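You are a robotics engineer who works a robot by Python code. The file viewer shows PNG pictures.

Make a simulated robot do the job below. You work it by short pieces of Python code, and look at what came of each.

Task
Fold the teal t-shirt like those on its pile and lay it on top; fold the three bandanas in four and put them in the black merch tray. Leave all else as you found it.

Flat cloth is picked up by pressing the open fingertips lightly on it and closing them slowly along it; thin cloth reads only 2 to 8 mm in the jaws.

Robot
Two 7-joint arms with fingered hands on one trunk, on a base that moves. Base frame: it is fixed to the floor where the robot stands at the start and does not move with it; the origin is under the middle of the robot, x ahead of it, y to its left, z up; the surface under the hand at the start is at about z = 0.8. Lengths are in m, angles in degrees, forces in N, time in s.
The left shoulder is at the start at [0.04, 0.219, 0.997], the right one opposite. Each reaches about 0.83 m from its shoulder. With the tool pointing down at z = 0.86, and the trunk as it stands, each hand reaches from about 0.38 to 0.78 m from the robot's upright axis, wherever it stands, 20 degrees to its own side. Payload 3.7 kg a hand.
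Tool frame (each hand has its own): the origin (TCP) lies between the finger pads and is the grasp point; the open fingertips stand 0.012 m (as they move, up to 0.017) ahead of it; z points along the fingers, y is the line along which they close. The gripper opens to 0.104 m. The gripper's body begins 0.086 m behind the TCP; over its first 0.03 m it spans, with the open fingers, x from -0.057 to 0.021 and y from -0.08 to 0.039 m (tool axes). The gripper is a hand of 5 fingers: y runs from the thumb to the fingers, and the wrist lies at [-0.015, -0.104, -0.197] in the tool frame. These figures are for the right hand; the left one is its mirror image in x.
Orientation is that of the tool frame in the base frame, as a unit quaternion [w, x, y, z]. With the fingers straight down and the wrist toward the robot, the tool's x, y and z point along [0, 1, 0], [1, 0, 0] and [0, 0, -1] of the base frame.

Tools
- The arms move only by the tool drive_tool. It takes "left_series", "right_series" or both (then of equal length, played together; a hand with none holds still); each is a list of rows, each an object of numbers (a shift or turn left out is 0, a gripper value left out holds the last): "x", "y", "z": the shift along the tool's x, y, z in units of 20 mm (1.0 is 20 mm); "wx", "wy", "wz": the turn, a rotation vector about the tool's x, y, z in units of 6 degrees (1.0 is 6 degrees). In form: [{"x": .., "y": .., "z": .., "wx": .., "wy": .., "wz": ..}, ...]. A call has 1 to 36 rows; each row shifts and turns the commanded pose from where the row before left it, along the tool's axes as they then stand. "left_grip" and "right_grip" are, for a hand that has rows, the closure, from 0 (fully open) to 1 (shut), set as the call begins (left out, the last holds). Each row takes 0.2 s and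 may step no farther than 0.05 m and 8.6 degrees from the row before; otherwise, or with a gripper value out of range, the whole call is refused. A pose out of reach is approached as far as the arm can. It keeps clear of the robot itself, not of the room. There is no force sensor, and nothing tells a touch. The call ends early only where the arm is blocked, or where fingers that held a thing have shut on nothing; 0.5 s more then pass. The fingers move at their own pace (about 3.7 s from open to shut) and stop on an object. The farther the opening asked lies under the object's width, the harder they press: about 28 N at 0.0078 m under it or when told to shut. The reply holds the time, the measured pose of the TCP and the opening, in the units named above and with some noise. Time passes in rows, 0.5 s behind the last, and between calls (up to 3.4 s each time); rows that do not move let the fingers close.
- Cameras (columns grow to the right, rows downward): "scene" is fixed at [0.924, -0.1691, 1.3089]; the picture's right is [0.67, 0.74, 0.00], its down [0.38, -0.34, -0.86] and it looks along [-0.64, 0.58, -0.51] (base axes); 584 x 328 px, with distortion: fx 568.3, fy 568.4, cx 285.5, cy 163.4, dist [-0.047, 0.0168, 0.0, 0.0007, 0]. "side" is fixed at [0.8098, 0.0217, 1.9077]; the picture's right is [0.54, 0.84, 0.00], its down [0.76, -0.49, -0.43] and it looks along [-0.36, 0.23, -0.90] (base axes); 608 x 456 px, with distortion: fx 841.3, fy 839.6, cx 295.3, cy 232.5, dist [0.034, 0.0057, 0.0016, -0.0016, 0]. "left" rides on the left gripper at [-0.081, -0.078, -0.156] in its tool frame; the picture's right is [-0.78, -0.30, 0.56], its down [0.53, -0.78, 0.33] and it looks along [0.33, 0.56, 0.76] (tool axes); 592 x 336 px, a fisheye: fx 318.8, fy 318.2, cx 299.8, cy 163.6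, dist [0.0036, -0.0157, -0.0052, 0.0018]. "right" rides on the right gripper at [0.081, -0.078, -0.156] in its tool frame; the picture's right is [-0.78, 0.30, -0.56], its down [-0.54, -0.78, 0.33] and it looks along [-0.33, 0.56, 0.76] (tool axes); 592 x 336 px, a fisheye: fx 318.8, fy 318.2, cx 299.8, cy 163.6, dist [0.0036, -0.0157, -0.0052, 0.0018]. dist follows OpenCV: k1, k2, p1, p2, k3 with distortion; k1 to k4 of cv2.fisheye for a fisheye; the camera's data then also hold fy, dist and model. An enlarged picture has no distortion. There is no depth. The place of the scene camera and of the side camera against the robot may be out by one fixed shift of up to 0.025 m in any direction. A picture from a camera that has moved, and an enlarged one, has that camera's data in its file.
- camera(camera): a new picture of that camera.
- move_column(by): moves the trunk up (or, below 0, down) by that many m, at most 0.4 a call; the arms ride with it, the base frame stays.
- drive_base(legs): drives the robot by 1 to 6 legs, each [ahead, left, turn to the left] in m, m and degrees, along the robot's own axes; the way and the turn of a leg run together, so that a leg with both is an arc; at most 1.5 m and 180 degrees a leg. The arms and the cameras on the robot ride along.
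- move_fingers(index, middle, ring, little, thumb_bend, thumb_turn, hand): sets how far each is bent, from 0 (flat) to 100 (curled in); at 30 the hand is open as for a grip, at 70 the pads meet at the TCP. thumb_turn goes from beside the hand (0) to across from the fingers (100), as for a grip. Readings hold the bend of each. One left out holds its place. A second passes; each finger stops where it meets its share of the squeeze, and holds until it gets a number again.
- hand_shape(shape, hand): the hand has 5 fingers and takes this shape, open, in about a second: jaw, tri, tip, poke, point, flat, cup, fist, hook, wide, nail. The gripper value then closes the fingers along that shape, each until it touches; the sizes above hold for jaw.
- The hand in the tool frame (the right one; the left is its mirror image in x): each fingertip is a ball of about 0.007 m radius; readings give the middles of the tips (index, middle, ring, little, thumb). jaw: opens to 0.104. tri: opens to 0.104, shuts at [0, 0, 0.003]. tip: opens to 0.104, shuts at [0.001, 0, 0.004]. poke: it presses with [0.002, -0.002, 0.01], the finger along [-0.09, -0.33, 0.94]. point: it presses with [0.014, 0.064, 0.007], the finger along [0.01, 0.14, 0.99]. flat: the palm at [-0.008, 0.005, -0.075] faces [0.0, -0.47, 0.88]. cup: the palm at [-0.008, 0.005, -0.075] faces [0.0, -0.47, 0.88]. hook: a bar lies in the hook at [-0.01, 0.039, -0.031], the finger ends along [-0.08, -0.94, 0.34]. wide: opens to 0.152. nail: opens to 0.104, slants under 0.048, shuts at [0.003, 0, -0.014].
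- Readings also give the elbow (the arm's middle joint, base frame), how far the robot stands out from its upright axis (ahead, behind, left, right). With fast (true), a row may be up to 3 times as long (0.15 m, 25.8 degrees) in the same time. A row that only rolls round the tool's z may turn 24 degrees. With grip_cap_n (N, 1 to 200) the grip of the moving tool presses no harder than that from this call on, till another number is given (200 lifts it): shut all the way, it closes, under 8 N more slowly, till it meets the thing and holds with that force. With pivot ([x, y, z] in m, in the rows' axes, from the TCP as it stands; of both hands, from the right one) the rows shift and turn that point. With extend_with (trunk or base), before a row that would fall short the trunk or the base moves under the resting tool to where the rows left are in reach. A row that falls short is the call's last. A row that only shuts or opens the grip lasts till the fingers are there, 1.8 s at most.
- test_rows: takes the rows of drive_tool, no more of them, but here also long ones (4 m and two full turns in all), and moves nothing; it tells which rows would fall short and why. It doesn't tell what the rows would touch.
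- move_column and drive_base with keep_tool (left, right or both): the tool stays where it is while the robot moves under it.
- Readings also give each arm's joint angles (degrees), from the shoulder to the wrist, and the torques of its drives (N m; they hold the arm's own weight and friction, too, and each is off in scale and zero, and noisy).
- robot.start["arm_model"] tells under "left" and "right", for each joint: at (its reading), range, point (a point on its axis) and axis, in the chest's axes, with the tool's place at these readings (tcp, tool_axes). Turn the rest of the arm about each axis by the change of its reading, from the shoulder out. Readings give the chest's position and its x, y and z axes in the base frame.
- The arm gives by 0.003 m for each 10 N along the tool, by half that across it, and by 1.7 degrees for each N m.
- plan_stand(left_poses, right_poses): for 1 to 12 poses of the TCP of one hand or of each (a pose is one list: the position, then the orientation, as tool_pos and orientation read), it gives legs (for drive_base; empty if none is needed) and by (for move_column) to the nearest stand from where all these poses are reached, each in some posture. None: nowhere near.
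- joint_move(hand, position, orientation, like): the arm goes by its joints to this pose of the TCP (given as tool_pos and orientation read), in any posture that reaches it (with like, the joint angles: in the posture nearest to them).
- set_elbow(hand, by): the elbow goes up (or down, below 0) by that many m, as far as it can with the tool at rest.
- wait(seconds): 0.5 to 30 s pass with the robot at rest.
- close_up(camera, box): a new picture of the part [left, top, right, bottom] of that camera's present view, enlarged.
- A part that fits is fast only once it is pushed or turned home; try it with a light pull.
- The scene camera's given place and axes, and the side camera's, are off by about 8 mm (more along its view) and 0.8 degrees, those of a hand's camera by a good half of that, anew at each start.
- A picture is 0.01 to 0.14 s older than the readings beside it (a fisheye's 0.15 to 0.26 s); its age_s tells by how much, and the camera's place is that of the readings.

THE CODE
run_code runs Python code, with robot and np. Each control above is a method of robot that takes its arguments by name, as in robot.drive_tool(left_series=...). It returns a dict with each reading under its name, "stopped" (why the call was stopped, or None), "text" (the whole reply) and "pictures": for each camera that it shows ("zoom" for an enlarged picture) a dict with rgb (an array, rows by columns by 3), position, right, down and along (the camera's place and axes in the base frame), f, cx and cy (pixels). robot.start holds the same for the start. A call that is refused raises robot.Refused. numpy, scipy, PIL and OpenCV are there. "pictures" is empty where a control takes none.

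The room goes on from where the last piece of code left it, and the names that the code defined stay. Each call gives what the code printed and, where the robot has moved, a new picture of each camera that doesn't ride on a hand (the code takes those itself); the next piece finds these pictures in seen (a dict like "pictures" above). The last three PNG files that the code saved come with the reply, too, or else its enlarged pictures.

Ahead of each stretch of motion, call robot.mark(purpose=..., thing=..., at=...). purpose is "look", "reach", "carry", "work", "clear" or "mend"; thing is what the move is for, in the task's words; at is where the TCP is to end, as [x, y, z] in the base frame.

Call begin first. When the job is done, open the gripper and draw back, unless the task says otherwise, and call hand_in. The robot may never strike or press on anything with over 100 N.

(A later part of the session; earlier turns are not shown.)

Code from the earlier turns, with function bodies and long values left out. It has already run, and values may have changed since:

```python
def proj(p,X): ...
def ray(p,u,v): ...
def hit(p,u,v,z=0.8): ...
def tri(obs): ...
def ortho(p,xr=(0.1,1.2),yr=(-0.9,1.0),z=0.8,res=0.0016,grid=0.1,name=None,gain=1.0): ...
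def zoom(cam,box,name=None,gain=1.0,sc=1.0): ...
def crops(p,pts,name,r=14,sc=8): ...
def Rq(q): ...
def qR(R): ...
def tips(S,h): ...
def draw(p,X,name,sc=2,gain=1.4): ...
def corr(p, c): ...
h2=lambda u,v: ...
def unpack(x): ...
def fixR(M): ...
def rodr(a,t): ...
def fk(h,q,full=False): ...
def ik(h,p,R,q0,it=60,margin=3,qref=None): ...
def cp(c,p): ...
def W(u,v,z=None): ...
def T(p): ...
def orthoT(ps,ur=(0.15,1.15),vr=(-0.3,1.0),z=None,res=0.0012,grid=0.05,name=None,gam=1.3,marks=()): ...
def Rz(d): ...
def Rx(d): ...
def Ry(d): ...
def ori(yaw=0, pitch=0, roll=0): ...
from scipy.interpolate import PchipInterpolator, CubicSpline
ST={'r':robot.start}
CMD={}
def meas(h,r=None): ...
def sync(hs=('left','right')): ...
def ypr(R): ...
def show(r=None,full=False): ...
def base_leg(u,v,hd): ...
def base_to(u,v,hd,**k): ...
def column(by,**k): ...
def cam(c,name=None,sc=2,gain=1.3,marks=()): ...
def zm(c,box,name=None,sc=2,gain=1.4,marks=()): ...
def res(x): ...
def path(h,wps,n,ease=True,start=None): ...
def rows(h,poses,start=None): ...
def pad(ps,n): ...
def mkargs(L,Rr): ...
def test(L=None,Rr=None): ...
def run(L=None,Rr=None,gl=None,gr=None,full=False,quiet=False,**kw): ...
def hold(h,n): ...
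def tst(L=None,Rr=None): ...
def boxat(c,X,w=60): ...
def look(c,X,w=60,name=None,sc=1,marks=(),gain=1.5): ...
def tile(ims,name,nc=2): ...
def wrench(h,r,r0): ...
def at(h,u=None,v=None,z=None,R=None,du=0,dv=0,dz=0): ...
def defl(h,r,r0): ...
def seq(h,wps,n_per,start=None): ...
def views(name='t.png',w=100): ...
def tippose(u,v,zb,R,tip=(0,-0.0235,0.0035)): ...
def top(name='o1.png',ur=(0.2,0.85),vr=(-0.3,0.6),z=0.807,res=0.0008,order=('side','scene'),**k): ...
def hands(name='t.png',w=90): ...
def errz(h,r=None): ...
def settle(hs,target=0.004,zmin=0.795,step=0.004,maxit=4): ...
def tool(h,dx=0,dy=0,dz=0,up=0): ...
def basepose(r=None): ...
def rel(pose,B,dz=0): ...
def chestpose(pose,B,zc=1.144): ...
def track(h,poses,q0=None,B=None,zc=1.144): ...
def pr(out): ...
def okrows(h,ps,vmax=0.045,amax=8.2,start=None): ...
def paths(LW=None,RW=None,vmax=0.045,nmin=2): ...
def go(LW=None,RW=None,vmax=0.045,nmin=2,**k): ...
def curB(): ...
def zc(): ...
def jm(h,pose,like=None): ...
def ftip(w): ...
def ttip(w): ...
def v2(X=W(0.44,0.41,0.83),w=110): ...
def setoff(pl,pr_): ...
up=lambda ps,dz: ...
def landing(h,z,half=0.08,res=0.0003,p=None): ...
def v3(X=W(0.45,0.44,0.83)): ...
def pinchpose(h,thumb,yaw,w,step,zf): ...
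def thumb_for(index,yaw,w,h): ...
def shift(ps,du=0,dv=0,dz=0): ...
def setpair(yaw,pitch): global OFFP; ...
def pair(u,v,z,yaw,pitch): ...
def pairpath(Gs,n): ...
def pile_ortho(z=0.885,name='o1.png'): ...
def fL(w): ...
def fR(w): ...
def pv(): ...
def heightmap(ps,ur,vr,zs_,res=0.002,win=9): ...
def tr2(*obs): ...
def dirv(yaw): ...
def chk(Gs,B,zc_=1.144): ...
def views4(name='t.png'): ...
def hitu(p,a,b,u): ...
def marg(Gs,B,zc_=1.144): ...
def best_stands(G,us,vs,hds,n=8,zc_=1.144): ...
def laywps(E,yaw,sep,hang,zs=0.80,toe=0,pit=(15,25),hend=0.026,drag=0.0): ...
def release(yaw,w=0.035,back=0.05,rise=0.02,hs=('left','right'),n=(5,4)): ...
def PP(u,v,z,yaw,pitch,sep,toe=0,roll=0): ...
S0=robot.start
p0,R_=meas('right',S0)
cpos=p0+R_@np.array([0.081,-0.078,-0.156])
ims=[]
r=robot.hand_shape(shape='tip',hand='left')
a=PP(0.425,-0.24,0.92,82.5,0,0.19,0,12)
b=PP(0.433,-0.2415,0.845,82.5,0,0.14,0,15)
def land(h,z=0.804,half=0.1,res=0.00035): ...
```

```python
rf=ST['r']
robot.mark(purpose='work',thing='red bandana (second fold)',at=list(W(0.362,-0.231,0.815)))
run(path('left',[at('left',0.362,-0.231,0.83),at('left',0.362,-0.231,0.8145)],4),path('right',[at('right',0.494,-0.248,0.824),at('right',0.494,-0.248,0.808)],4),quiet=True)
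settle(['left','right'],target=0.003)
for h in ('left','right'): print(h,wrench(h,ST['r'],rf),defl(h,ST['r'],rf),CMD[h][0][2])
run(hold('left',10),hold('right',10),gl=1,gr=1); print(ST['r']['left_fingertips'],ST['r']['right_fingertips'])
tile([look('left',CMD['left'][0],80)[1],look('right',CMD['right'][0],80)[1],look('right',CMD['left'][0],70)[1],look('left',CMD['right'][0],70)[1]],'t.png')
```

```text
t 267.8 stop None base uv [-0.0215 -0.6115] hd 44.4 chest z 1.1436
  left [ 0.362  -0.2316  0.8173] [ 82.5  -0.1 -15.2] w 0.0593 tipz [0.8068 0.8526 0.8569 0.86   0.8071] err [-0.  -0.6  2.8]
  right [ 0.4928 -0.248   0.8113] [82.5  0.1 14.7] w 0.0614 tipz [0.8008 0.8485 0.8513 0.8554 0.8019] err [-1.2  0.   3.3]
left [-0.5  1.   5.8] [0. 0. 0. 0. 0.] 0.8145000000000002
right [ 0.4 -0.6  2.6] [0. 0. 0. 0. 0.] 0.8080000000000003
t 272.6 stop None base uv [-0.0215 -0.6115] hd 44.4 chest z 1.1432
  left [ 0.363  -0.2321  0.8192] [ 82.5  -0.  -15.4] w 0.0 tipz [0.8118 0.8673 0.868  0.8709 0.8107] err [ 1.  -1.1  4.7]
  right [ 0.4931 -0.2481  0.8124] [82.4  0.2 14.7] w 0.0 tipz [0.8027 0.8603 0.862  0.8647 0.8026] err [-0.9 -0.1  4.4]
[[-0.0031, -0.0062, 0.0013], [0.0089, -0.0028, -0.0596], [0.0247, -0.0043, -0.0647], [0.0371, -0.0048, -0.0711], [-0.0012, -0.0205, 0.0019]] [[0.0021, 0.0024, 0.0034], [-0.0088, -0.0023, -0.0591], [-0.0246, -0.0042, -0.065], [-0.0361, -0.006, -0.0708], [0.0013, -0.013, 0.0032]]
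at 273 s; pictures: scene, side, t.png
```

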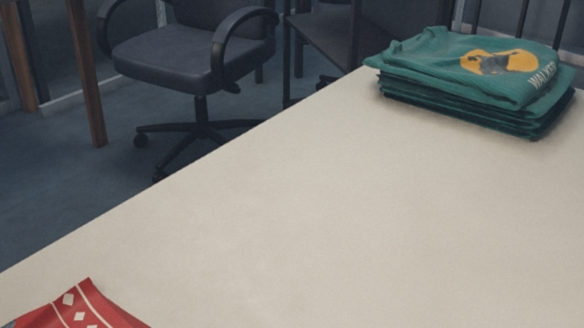

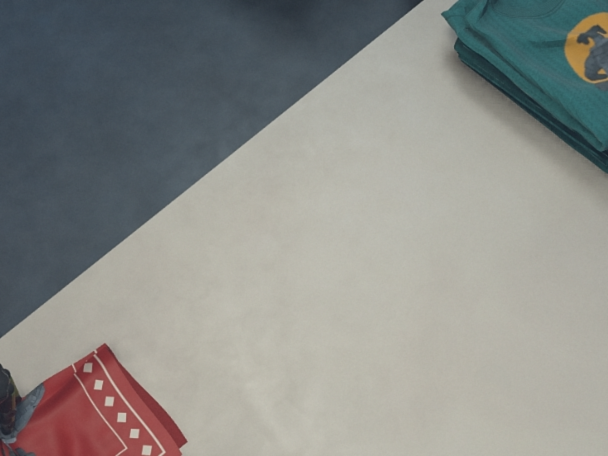

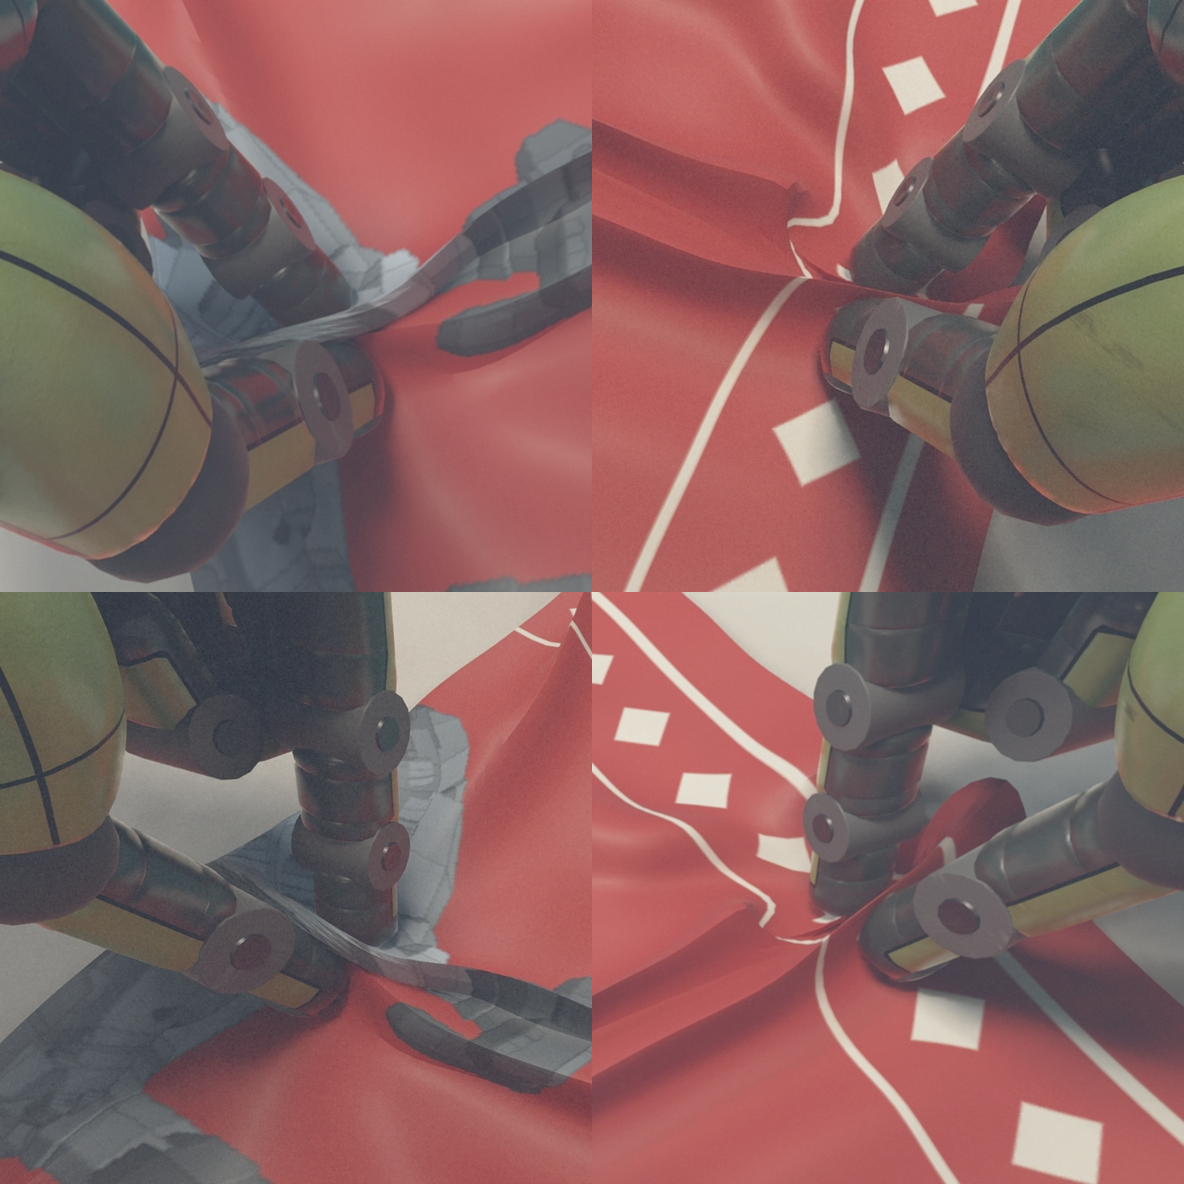

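```python
run(path('left',[at('left',du=0.002,z=0.88)],6),path('right',[at('right',du=-0.002,z=0.874)],6))
tile([draw(cam('left'),[],None,1),draw(cam('right'),[],None,1),look('right',CMD['left'][0]-[0,0,0.03],100)[1],look('left',CMD['right'][0]-[0,0,0.03],100)[1]],'t.png')
look('side',W(0.45,-0.14),110,'a.png');
```

```text
t 274.3 stop None base uv [-0.0215 -0.6115] hd 44.4 chest z 1.1441
  left [ 0.364  -0.2316  0.8797] [ 82.4   0.1 -14.8] w 0.0 tipz [0.8723 0.928  0.9289 0.9319 0.8709] err [-0.  -0.6 -0.3]
  right [ 0.4905 -0.2485  0.8752] [82.5 -0.  14.7] w 0.0 tipz [0.8654 0.9231 0.9248 0.9275 0.8654] err [-1.5 -0.5  1.2]
at 274 s; pictures: scene, side, t.png, a.png
```

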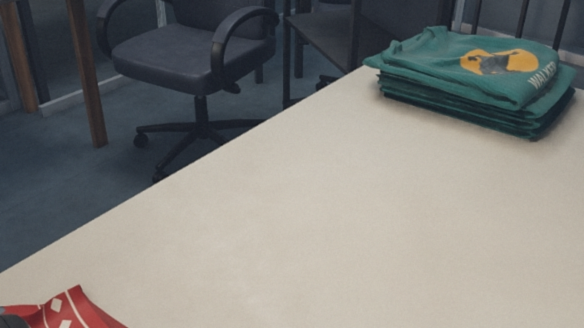

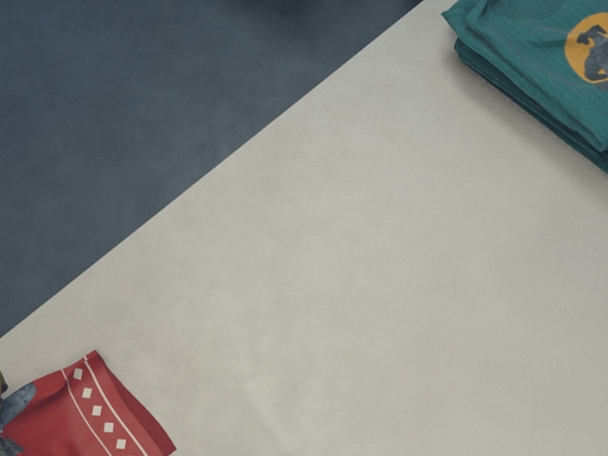

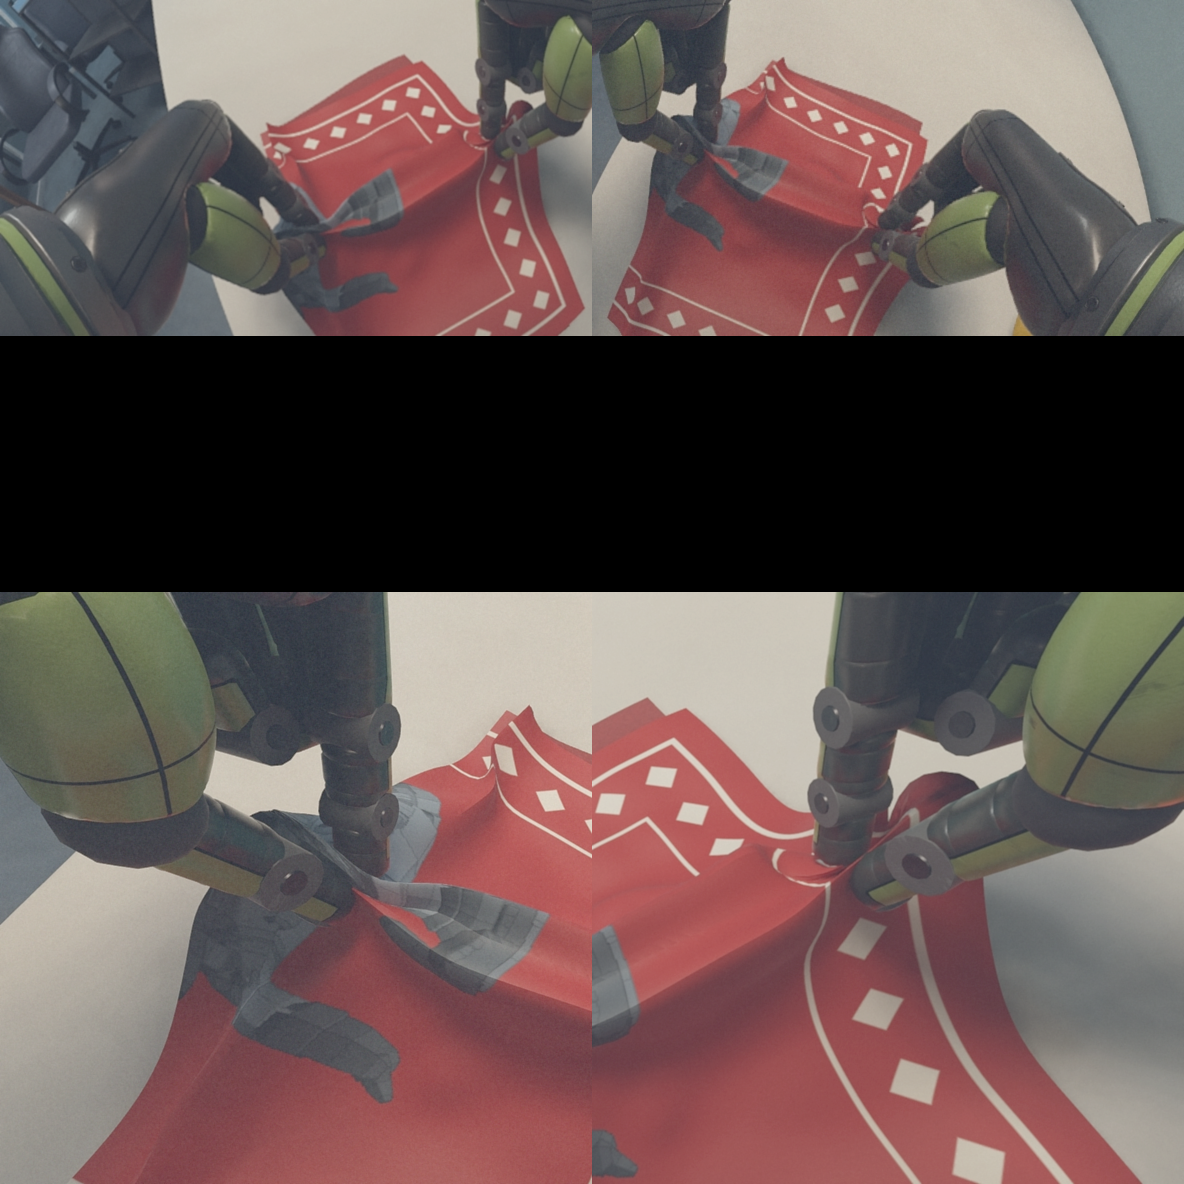

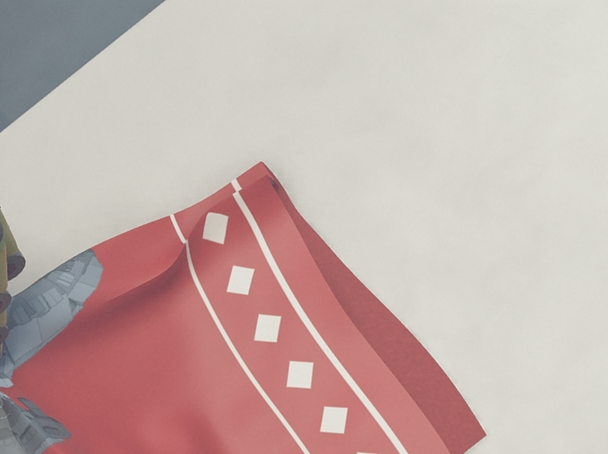

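```python
run(path('left',[at('left',z=1.07)],9),path('right',[at('right',z=1.064)],9))
tile([draw(cam('left'),[],None,1),draw(cam('right'),[],None,1)],'t.png')
tile([look('left',(CMD['left'][0]+CMD['right'][0])/2-[0,0,0.08],130)[1],look('right',(CMD['left'][0]+CMD['right'][0])/2-[0,0,0.08],130)[1]],'a.png')
```

```text
t 276.6 stop None base uv [-0.0215 -0.6115] hd 44.4 chest z 1.1443
  left [ 0.364  -0.2319  1.0695] [ 82.5   0.  -14.9] w 0.0 tipz [1.0622 1.1178 1.1186 1.1216 1.0608] err [ 0.  -0.9 -0.5]
  right [ 0.4912 -0.2486  1.0653] [82.7  0.4 15. ] w 0.0 tipz [1.0556 1.1131 1.1147 1.1173 1.0555] err [-0.8 -0.6  1.3]
at 278 s; pictures: scene, side, t.png, a.png
```

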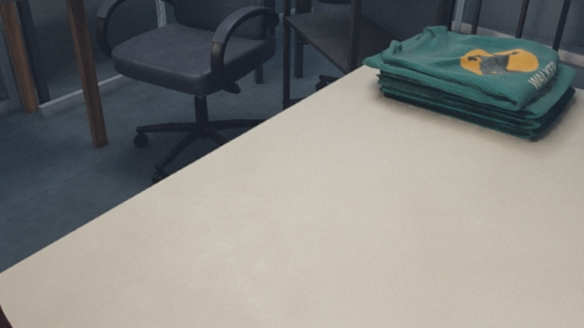

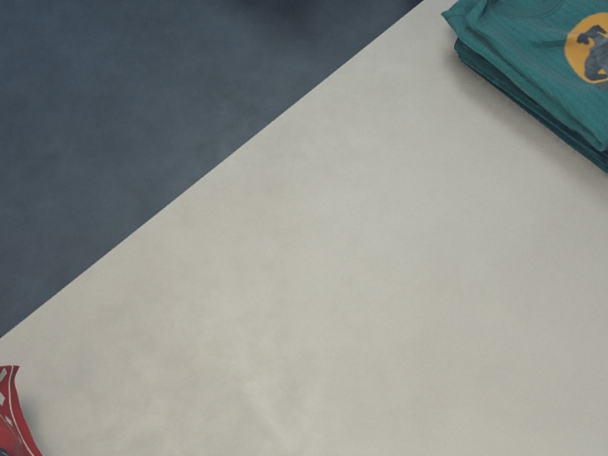

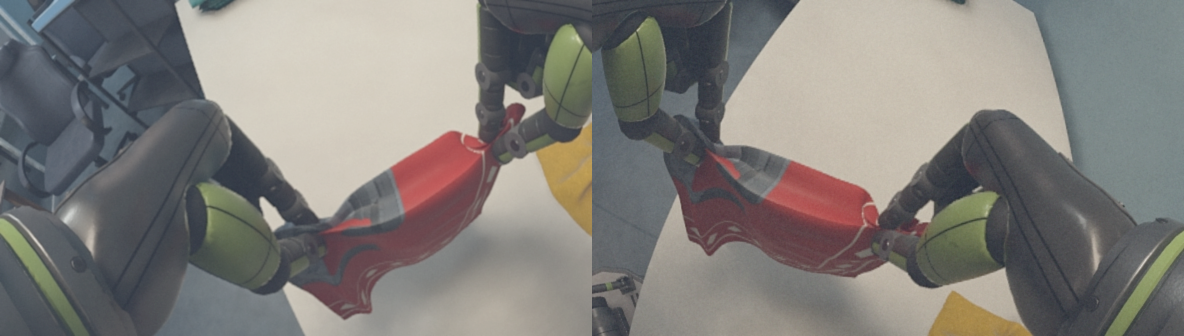

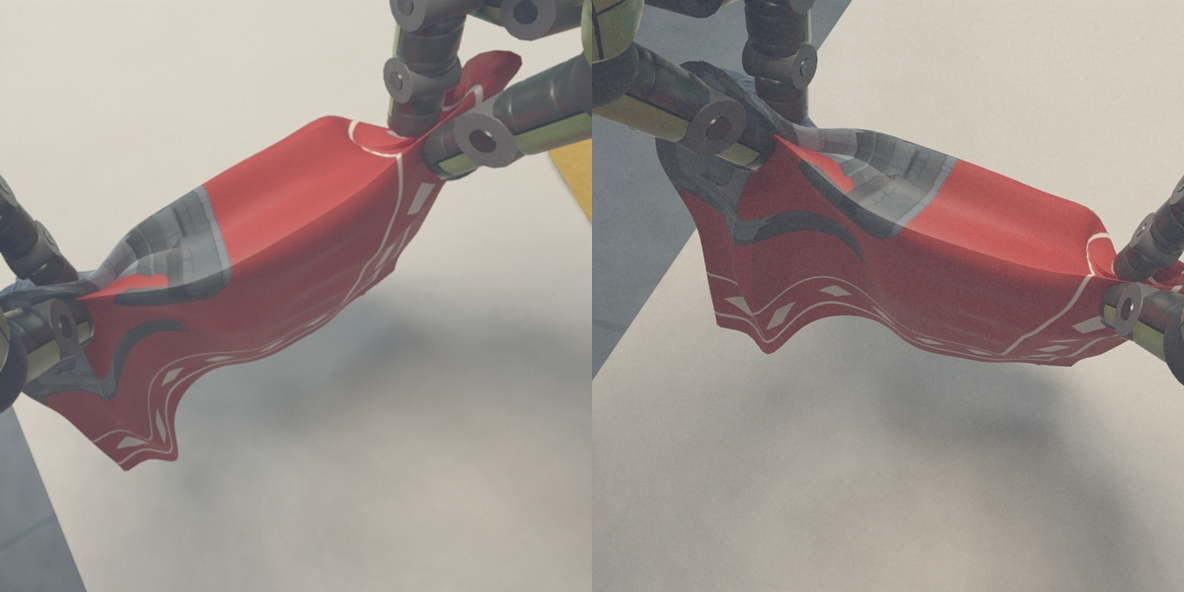

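```python
def relG(ah,lf,z,ryaw,*rest,B=None):
    B=B or curB(); c=np.array(B[:2])+ah*dirv(B[2])+lf*dirv(B[2]+90); return (c[0],c[1],z,B[2]+ryaw,*rest)
SEP=float(np.linalg.norm((CMD['left'][0]-CMD['right'][0])[:2])); print(SEP)
def gpath(G0,Gs,ns):
    """rows for both hands with the pair kept rigid; G=(u,v,z,yaw,pitch,sep,toe,roll)"""
    A=np.array([G0]+list(Gs),float); s=np.r_[0,np.cumsum(ns)]; t=np.arange(1,s[-1]+1)
    X=PchipInterpolator(s,A)(t) if len(s)>2 else A[0]+(0.5*t/s[-1]+0.25-0.25*np.cos(np.pi*t/s[-1]))[:,None]*(A[1]-A[0])
    ps=[PP(*g) for g in X]; return [p[0] for p in ps],[p[1] for p in ps]
def curG(pitch,toe=0,roll=15):
    a,b=T(CMD['left'][0]),T(CMD['right'][0]); c=(a+b)/2; d=a-b
    return (c[0],c[1],c[2],np.degrees(np.arctan2(-d[0],d[1])),pitch,np.linalg.norm(d[:2]),toe,roll)
G0=curG(0); print(np.round(G0,3))
G1=relG(0.60,-0.06,1.10,8,20,SEP,0,15)
L,R=gpath(G0,[G1],[8]); print(okrows('left',L),okrows('right',R)); t=tst(L,R)
assert 'short' not in t['text']
robot.mark(purpose='carry',thing='red bandana to the black merch tray',at=list(W(0.76,-0.685,0.855)))
run(L,R)
base_to(0.10,-0.58,-8)
tile([draw(cam('left'),[],None,1),draw(cam('right'),[],None,1)],'t.png')
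```

```text
0.12912397143830437
[ 0.428 -0.24   1.067 82.435  0.     0.129  0.    15.   ]
True True
['every row is in reach']
t 280.1 stop None base uv [-0.0215 -0.6115] hd 44.4 chest z 1.1442
  left [ 0.3984 -0.1965  1.103 ] [ 52.2  20.1 -14.9] w 0.0 tipz [1.0939 1.147  1.1473 1.1499 1.0879] err [ 0.4 -1.3 -0. ]
  right [ 0.4985 -0.2747  1.098 ] [52.4 20.  15.2] w 0.0 tipz [1.0893 1.1417 1.1425 1.1443 1.084 ] err [-1.8 -0.7  1. ]
t 283.1 stop None base uv [ 0.1003 -0.581 ] hd -6.9 chest z 1.144
  left [ 0.6853 -0.6496  1.1033] [  0.9  20.2 -15. ] w 0.0 tipz [1.0942 1.1472 1.1475 1.1501 1.0877] err [0. 0. 0.]
  right [ 0.6869 -0.7767  1.0984] [ 1.2 20.  15.1] w 0.0 tipz [1.0902 1.1421 1.1429 1.1447 1.0839] err [0. 0. 0.]
at 283 s; pictures: scene, side, t.png
```

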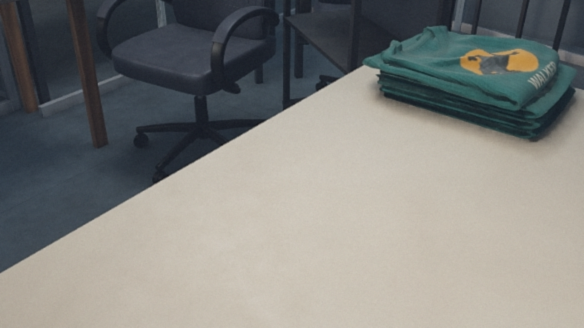

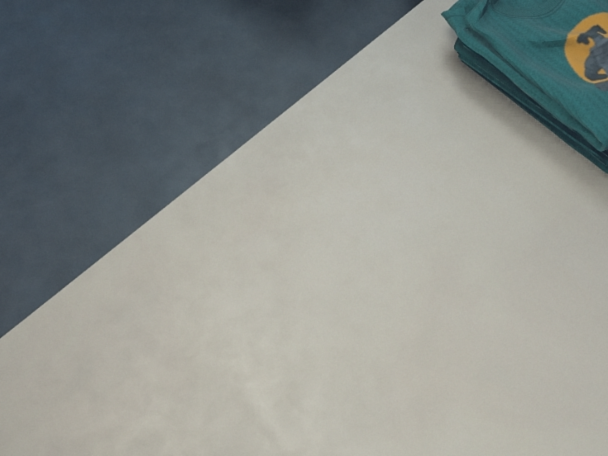

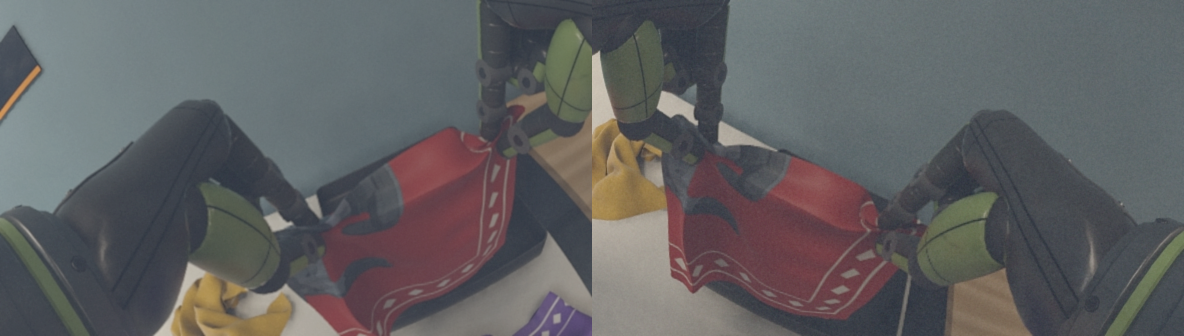

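```python
G0=curG(20); SEP=G0[5]; print(np.round(G0,3))
GB=(0.897,-0.748,1.035,0,45,SEP,0,15)
Gs=[(0.81,-0.738,1.095,0,36,SEP,0,15),GB]
rest=[(0.897,-0.748,0.99,0,45,SEP,0,15),(0.862,-0.748,0.968,0,40,SEP,0,15),(0.805,-0.748,0.91,0,26,SEP,0,15),(0.755,-0.748,0.855,0,12,SEP,0,15)]
L,R=gpath(G0,Gs+rest,[5,6,3,3,4,4]); t=tst(L,R)
if 'short' not in t['text']:
    L,R=gpath(G0,Gs,[5,7]); run(L,R)
    zl=look('left',W(0.9,-0.75,0.9),150); zr=look('right',W(0.9,-0.75,0.9),150)
    tile([zl[1],zr[1],draw(cam('left'),[],None,1),draw(cam('right'),[],None,1)],'t.png')
```

```text
[ 0.686 -0.713  1.101  0.708 20.     0.127  0.    15.   ]
['every row is in reach']
t 286.8 stop None base uv [ 0.1004 -0.581 ] hd -6.9 chest z 1.1466
  left [ 0.8977 -0.6848  1.0376] [  0.3  44.8 -15.3] w 0.0 tipz [1.0267 1.0677 1.0672 1.0689 1.0157] err [ 0.7 -0.3 -0.4]
  right [ 0.8991 -0.8128  1.0315] [-0.1 45.  15.1] w 0.0 tipz [1.0237 1.0616 1.0613 1.0619 1.0134] err [ 2.1 -1.2 -0.5]
at 288 s; pictures: scene, side, t.png
```

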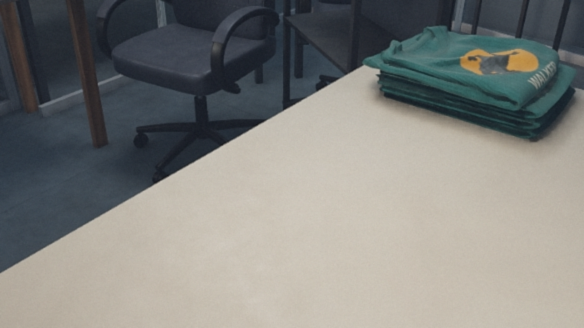

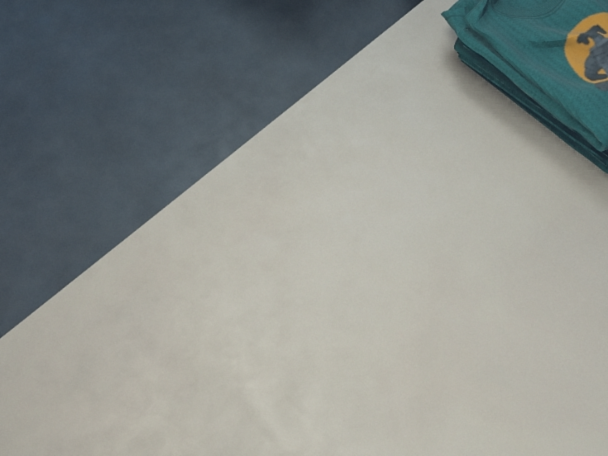

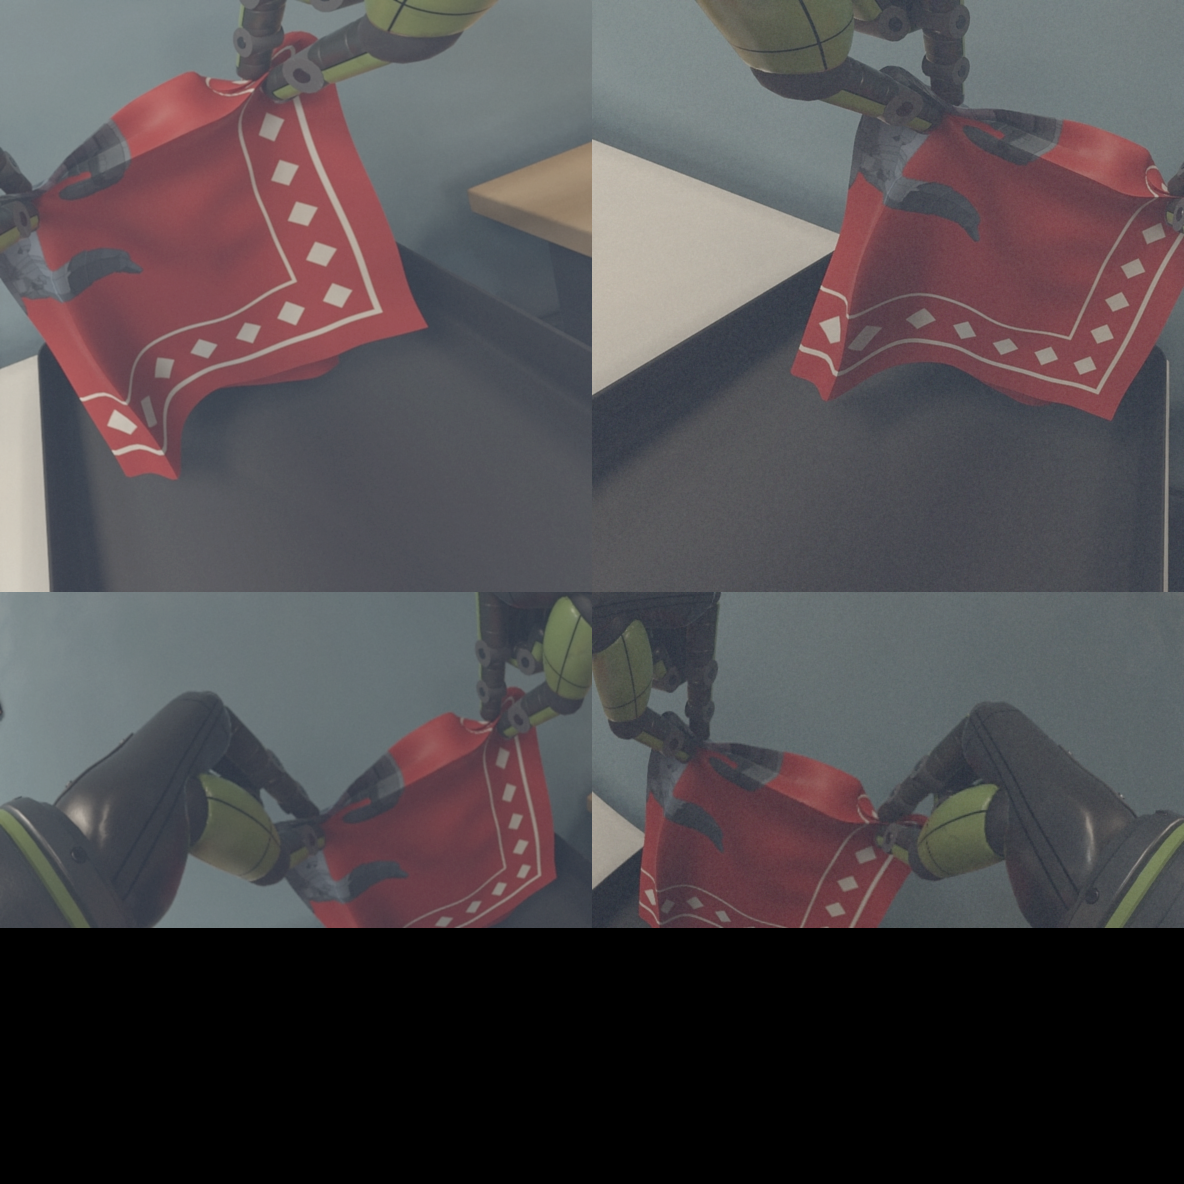

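```python
def tr1(*obs):
    X,e=tri(list(obs)); return np.round(T(X),3),e
for a,b in [((427,327),(520,420)),((178,479),(237,400)),((127,476),(200,374)),((337,296),(493,365)),((203,348),(372,331)),((163,368),(328,318)),((333,368),(440,404))]:
    print(tr1((zl[0],*a),(zr[0],*b)))
print('tray far rim',[np.round(T(hit(zl[0],*a,0.85)),3) for a in [(42,348),(50,590),(398,243),(590,345)]],[np.round(T(hit(zr[0],*a,0.85)),3) for a in [(0,398),(235,258),(575,360),(575,590)]])
```

```text
(array([ 0.857, -0.827,  0.917]), [0.0029, 0.0029])
(array([ 0.856, -0.698,  0.876]), [0.0019, 0.0019])
(array([ 0.868, -0.671,  0.866]), [0.001, 0.001])
(array([ 0.87 , -0.804,  0.931]), [0.0011, 0.0011])
(array([ 0.88 , -0.739,  0.915]), [0.0, 0.0])
(array([ 0.88 , -0.715,  0.912]), [0.0005, 0.0005])
(array([ 0.861, -0.787,  0.905]), [0.0024, 0.0024])
tray far rim [array([ 0.985, -0.62 ,  0.85 ]), array([ 0.842, -0.614,  0.85 ]), array([ 0.958, -0.905,  0.85 ]), array([ 0.87 , -0.906,  0.85 ])] [array([ 0.849, -0.611,  0.85 ]), array([ 0.952, -0.612,  0.85 ]), array([ 0.974, -0.89 ,  0.85 ]), array([ 0.841, -0.893,  0.85 ])]
at 288 s; pictures: none, as the robot has not moved
```

```python
G0=curG(45)
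for umax in (0.922,0.915,0.908):
    rest=[(0.903,-0.744,1.012,0,48,SEP,0,15),(umax,-0.742,0.998,0,52,SEP,0,15),(umax-0.008,-0.742,0.978,0,50,SEP,0,15),(0.872,-0.742,0.955,0,42,SEP,0,15),(0.81,-0.742,0.90,0,27,SEP,0,15),(0.757,-0.742,0.853,0,12,SEP,0,15)]
    L,R=gpath(G0,rest,[2,3,3,3,4,5]); t=tst(L,R)
    if 'short' not in t['text']: break
assert 'short' not in t['text']
run(L,R)
zl=look('left',W(0.83,-0.75,0.81),150); zr=look('right',W(0.83,-0.75,0.81),150)
tile([zl[1],zr[1],draw(cam('left'),[],None,1),draw(cam('right'),[],None,1)],'t.png')
```

```text
['right hand would fall short: row 5 (row 5: the arm is stretched; short by 0.004 m and 0.0 degrees; another posture of the arm reaches the last pose; with extend_with the robot looks for a place from which the rows are in reach)']
['every row is in reach']
t 293.2 stop None base uv [ 0.1004 -0.581 ] hd -6.9 chest z 1.143
  left [ 0.7565 -0.679   0.8558] [ -0.   12.2 -15. ] w 0.0 tipz [0.8474 0.9022 0.9028 0.9056 0.8427] err [-0.5 -0.6 -0.2]
  right [ 0.7569 -0.8063  0.8498] [ 0.  11.8 14.9] w 0.0 tipz [0.8415 0.896  0.8972 0.8994 0.8374] err [-0.1 -0.8 -0.2]
at 293 s; pictures: scene, side, t.png
```

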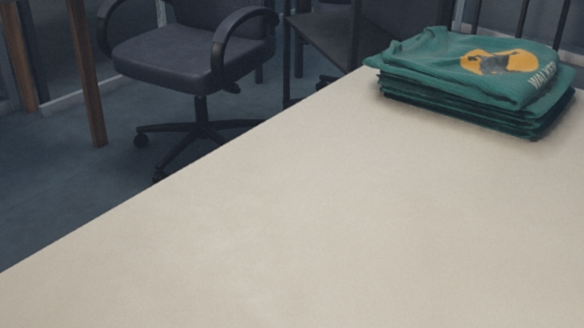

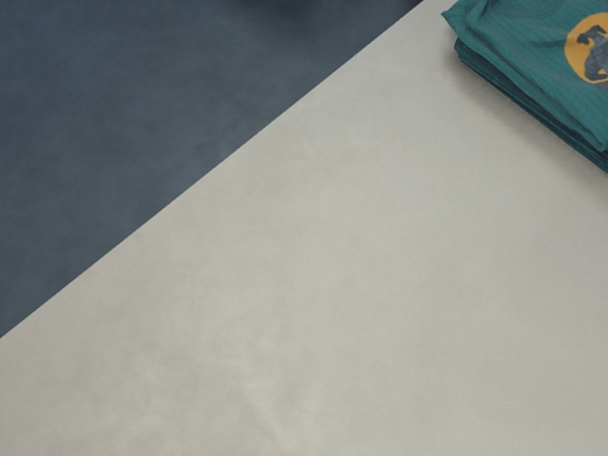

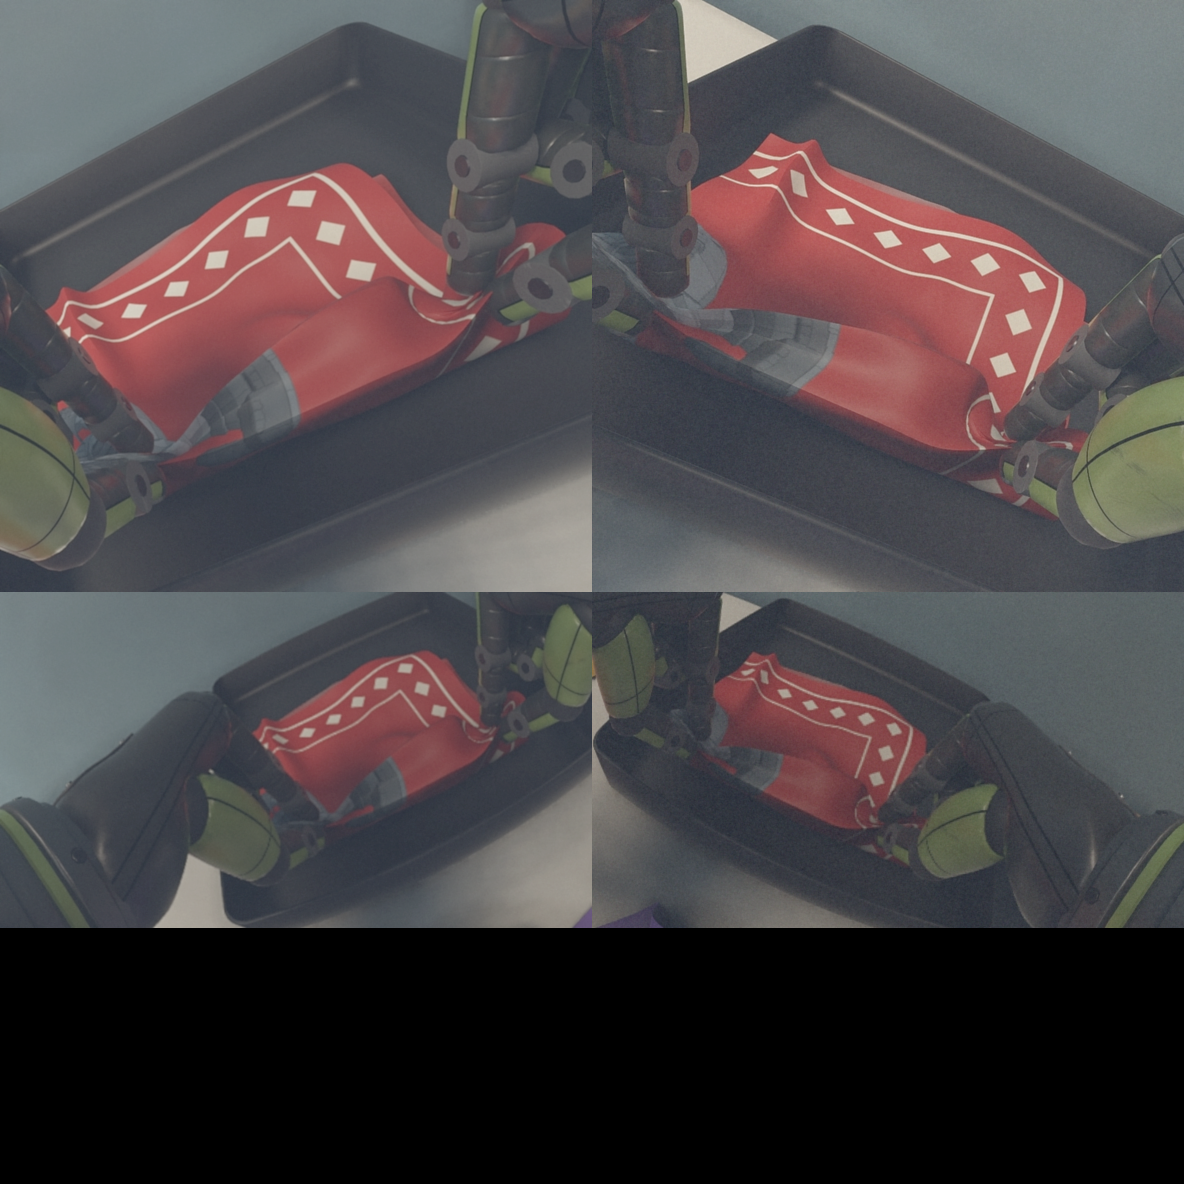

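```python
for a,b in [((301,198),(437,281)),((257,227),(393,265)),((216,259),(344,253)),((176,289),(295,239)),((134,311),(247,216)),((90,321),(206,183)),((330,233),(426,322)),((360,270),(411,365)),((290,238),(401,294)),((352,83),(590,245))]:
    print(tr1((zl[0],*a),(zr[0],*b)))
zl2=look('left',W(0.88,-0.8,0.82),60); zr2=look('right',W(0.88,-0.72,0.82),60)
tile([zl2[1],zr2[1]],'t.png')
print([np.round(T(hit(zl[0],*a,0.803)),3) for a in [(352,83),(15,260)]],[np.round(T(hit(zr[0],*a,0.803)),3) for a in [(228,85),(570,258)]])
```

```text
(array([ 0.835, -0.789,  0.852]), [0.0035, 0.0035])
(array([ 0.842, -0.768,  0.843]), [0.0033, 0.0033])
(array([ 0.844, -0.745,  0.835]), [0.0033, 0.0033])
(array([ 0.846, -0.72 ,  0.827]), [0.0031, 0.0031])
(array([ 0.846, -0.695,  0.826]), [0.0029, 0.0029])
(array([ 0.852, -0.671,  0.829]), [0.0029, 0.0029])
(array([ 0.818, -0.792,  0.841]), [0.0028, 0.0028])
(array([ 0.796, -0.793,  0.835]), [0.0024, 0.0024])
(array([ 0.826, -0.777,  0.842]), [0.0026, 0.0026])
(array([ 0.962, -0.882,  0.827]), [0.0035, 0.0035])
[array([ 0.995, -0.9  ,  0.803]), array([ 0.994, -0.619,  0.803])] [array([ 0.977, -0.619,  0.803]), array([ 0.981, -0.884,  0.803])]
at 293 s; pictures: t.png
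```

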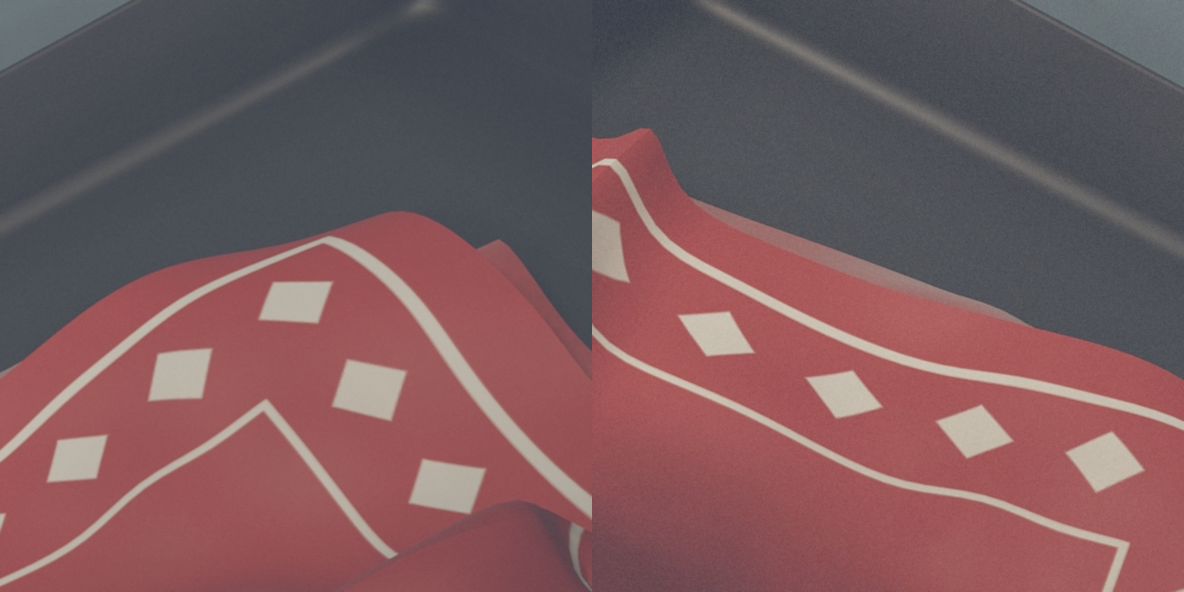

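```python
G0=curG(12)
L,R=gpath(G0,[(0.730,-0.742,0.860,0,6,SEP,0,15)],[4]); run(L,R)
zl=look('left',W(0.81,-0.75,0.81),150); zr=look('right',W(0.81,-0.75,0.81),150)
tile([zl[1],zr[1]],'t.png')
```

```text
t 294.4 stop None base uv [ 0.1004 -0.581 ] hd -6.9 chest z 1.1435
  left [ 0.7299 -0.6785  0.8625] [  0.1   5.9 -15. ] w 0.0 tipz [0.8546 0.9102 0.9109 0.9138 0.8514] err [-0.1 -0.1 -0.5]
  right [ 0.7299 -0.8062  0.8572] [-0.1  5.9 15.1] w 0.0 tipz [0.8489 0.9044 0.9058 0.9082 0.846 ] err [-0.1 -0.6  0.2]
at 294 s; pictures: scene, side, t.png
```

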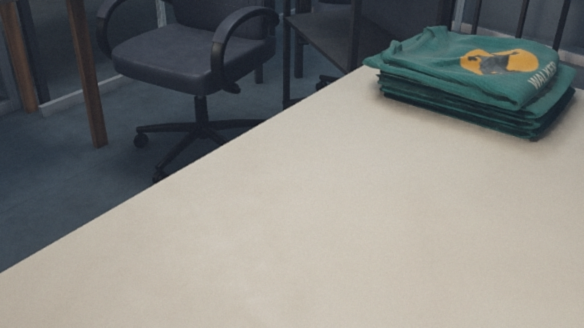

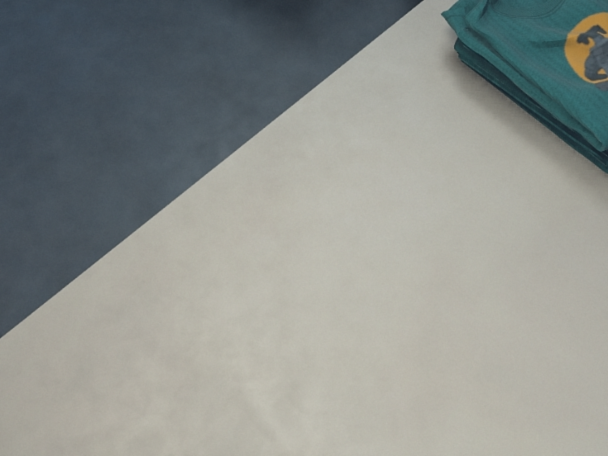

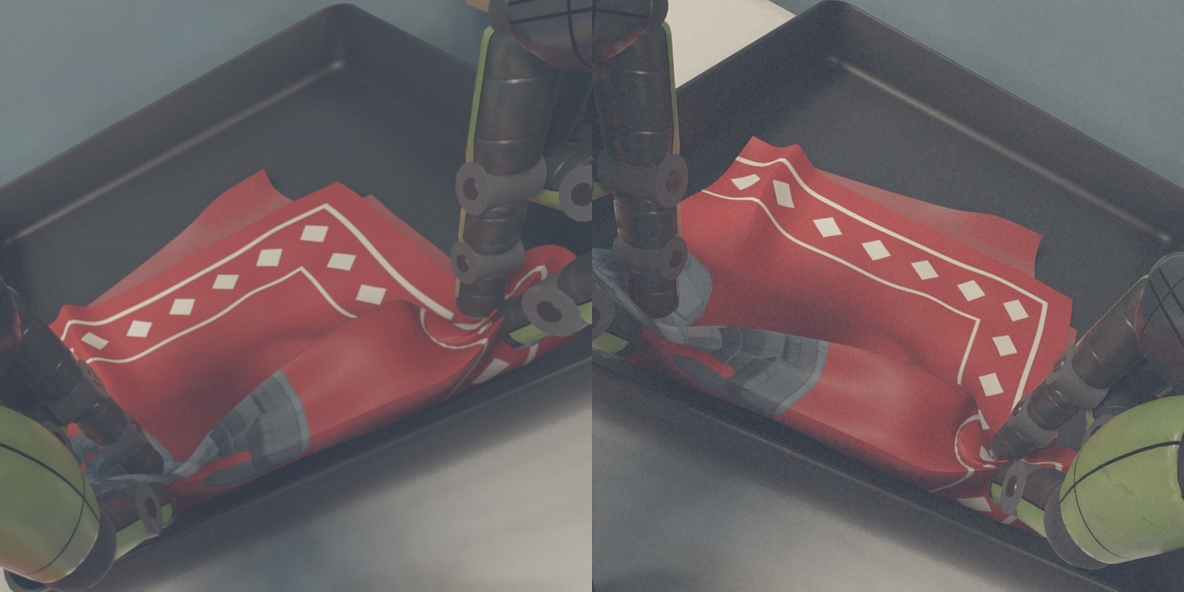

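```python
tile([orthoT(p,(0.68,1.0),(-0.91,-0.59),z=0.808,res=0.00055,grid=0.02,gam=1.6) for p in (zl[0],zr[0])],'o1.png')
```

```text
at 294 s; pictures: o1.png
```

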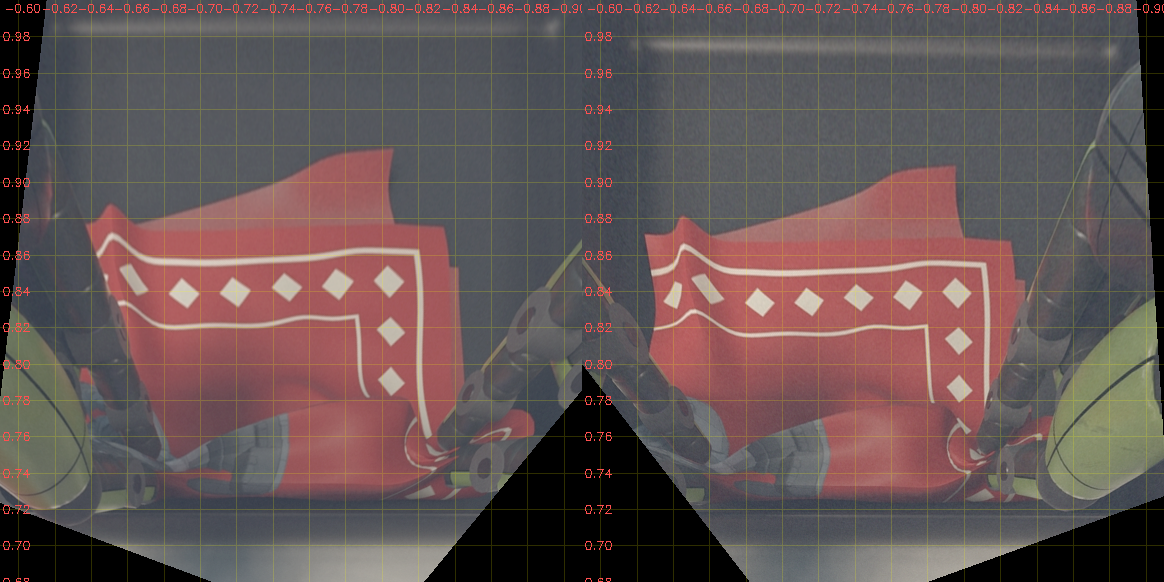

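```python
robot.mark(purpose='mend',thing='red bandana (inner layer slipped; back to the table to refold)',at=list(W(0.36,0.045,0.83)))
G0=curG(6)
L,R=gpath(G0,[(0.775,-0.742,0.97,0,18,SEP,0,15),(0.765,-0.735,1.09,0,22,SEP,0,15),relG(0.60,-0.10,1.115,0,15,SEP,0,15)],[5,5,4]); t=tst(L,R)
assert 'short' not in t['text']
run(L,R)
zl=look('left',(CMD['left'][0]+CMD['right'][0])/2-[0,0,0.1],150); zr=look('right',(CMD['left'][0]+CMD['right'][0])/2-[0,0,0.1],150)
tile([zl[1],zr[1]],'a.png')
base_to(-0.12,0.12,0)
Xc=(CMD['left'][0]+CMD['right'][0])/2-[0,0,0.11]
tile([look('scene',Xc,130)[1],look('side',Xc,130)[1]],'t.png')
```

```text
['every row is in reach']
t 297.7 stop None base uv [ 0.1004 -0.581 ] hd -6.9 chest z 1.1429
  left [ 0.6917 -0.6894  1.1185] [ -7.2  14.9 -14.8] w 0.0 tipz [1.1098 1.1643 1.1648 1.1676 1.1045] err [-0.  -0.2  0.5]
  right [ 0.6762 -0.8162  1.1118] [-7.  15.  14.9] w 0.0 tipz [1.1035 1.1572 1.1583 1.1604 1.0988] err [-0.2 -0.7 -0.2]
t 303.2 stop None base uv [-0.1322  0.1301] hd 1.3 chest z 1.1431
  left [0.4725 0.1055 1.118 ] [  1.   14.9 -14.7] w 0.0 tipz [1.1093 1.1638 1.1643 1.1671 1.104 ] err [0. 0. 0.]
  right [ 0.4751 -0.022   1.1119] [ 1.4 14.9 14.8] w 0.0 tipz [1.1036 1.1574 1.1585 1.1606 1.0989] err [0. 0. 0.]
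at 304 s; pictures: scene, side, a.png, t.png
```

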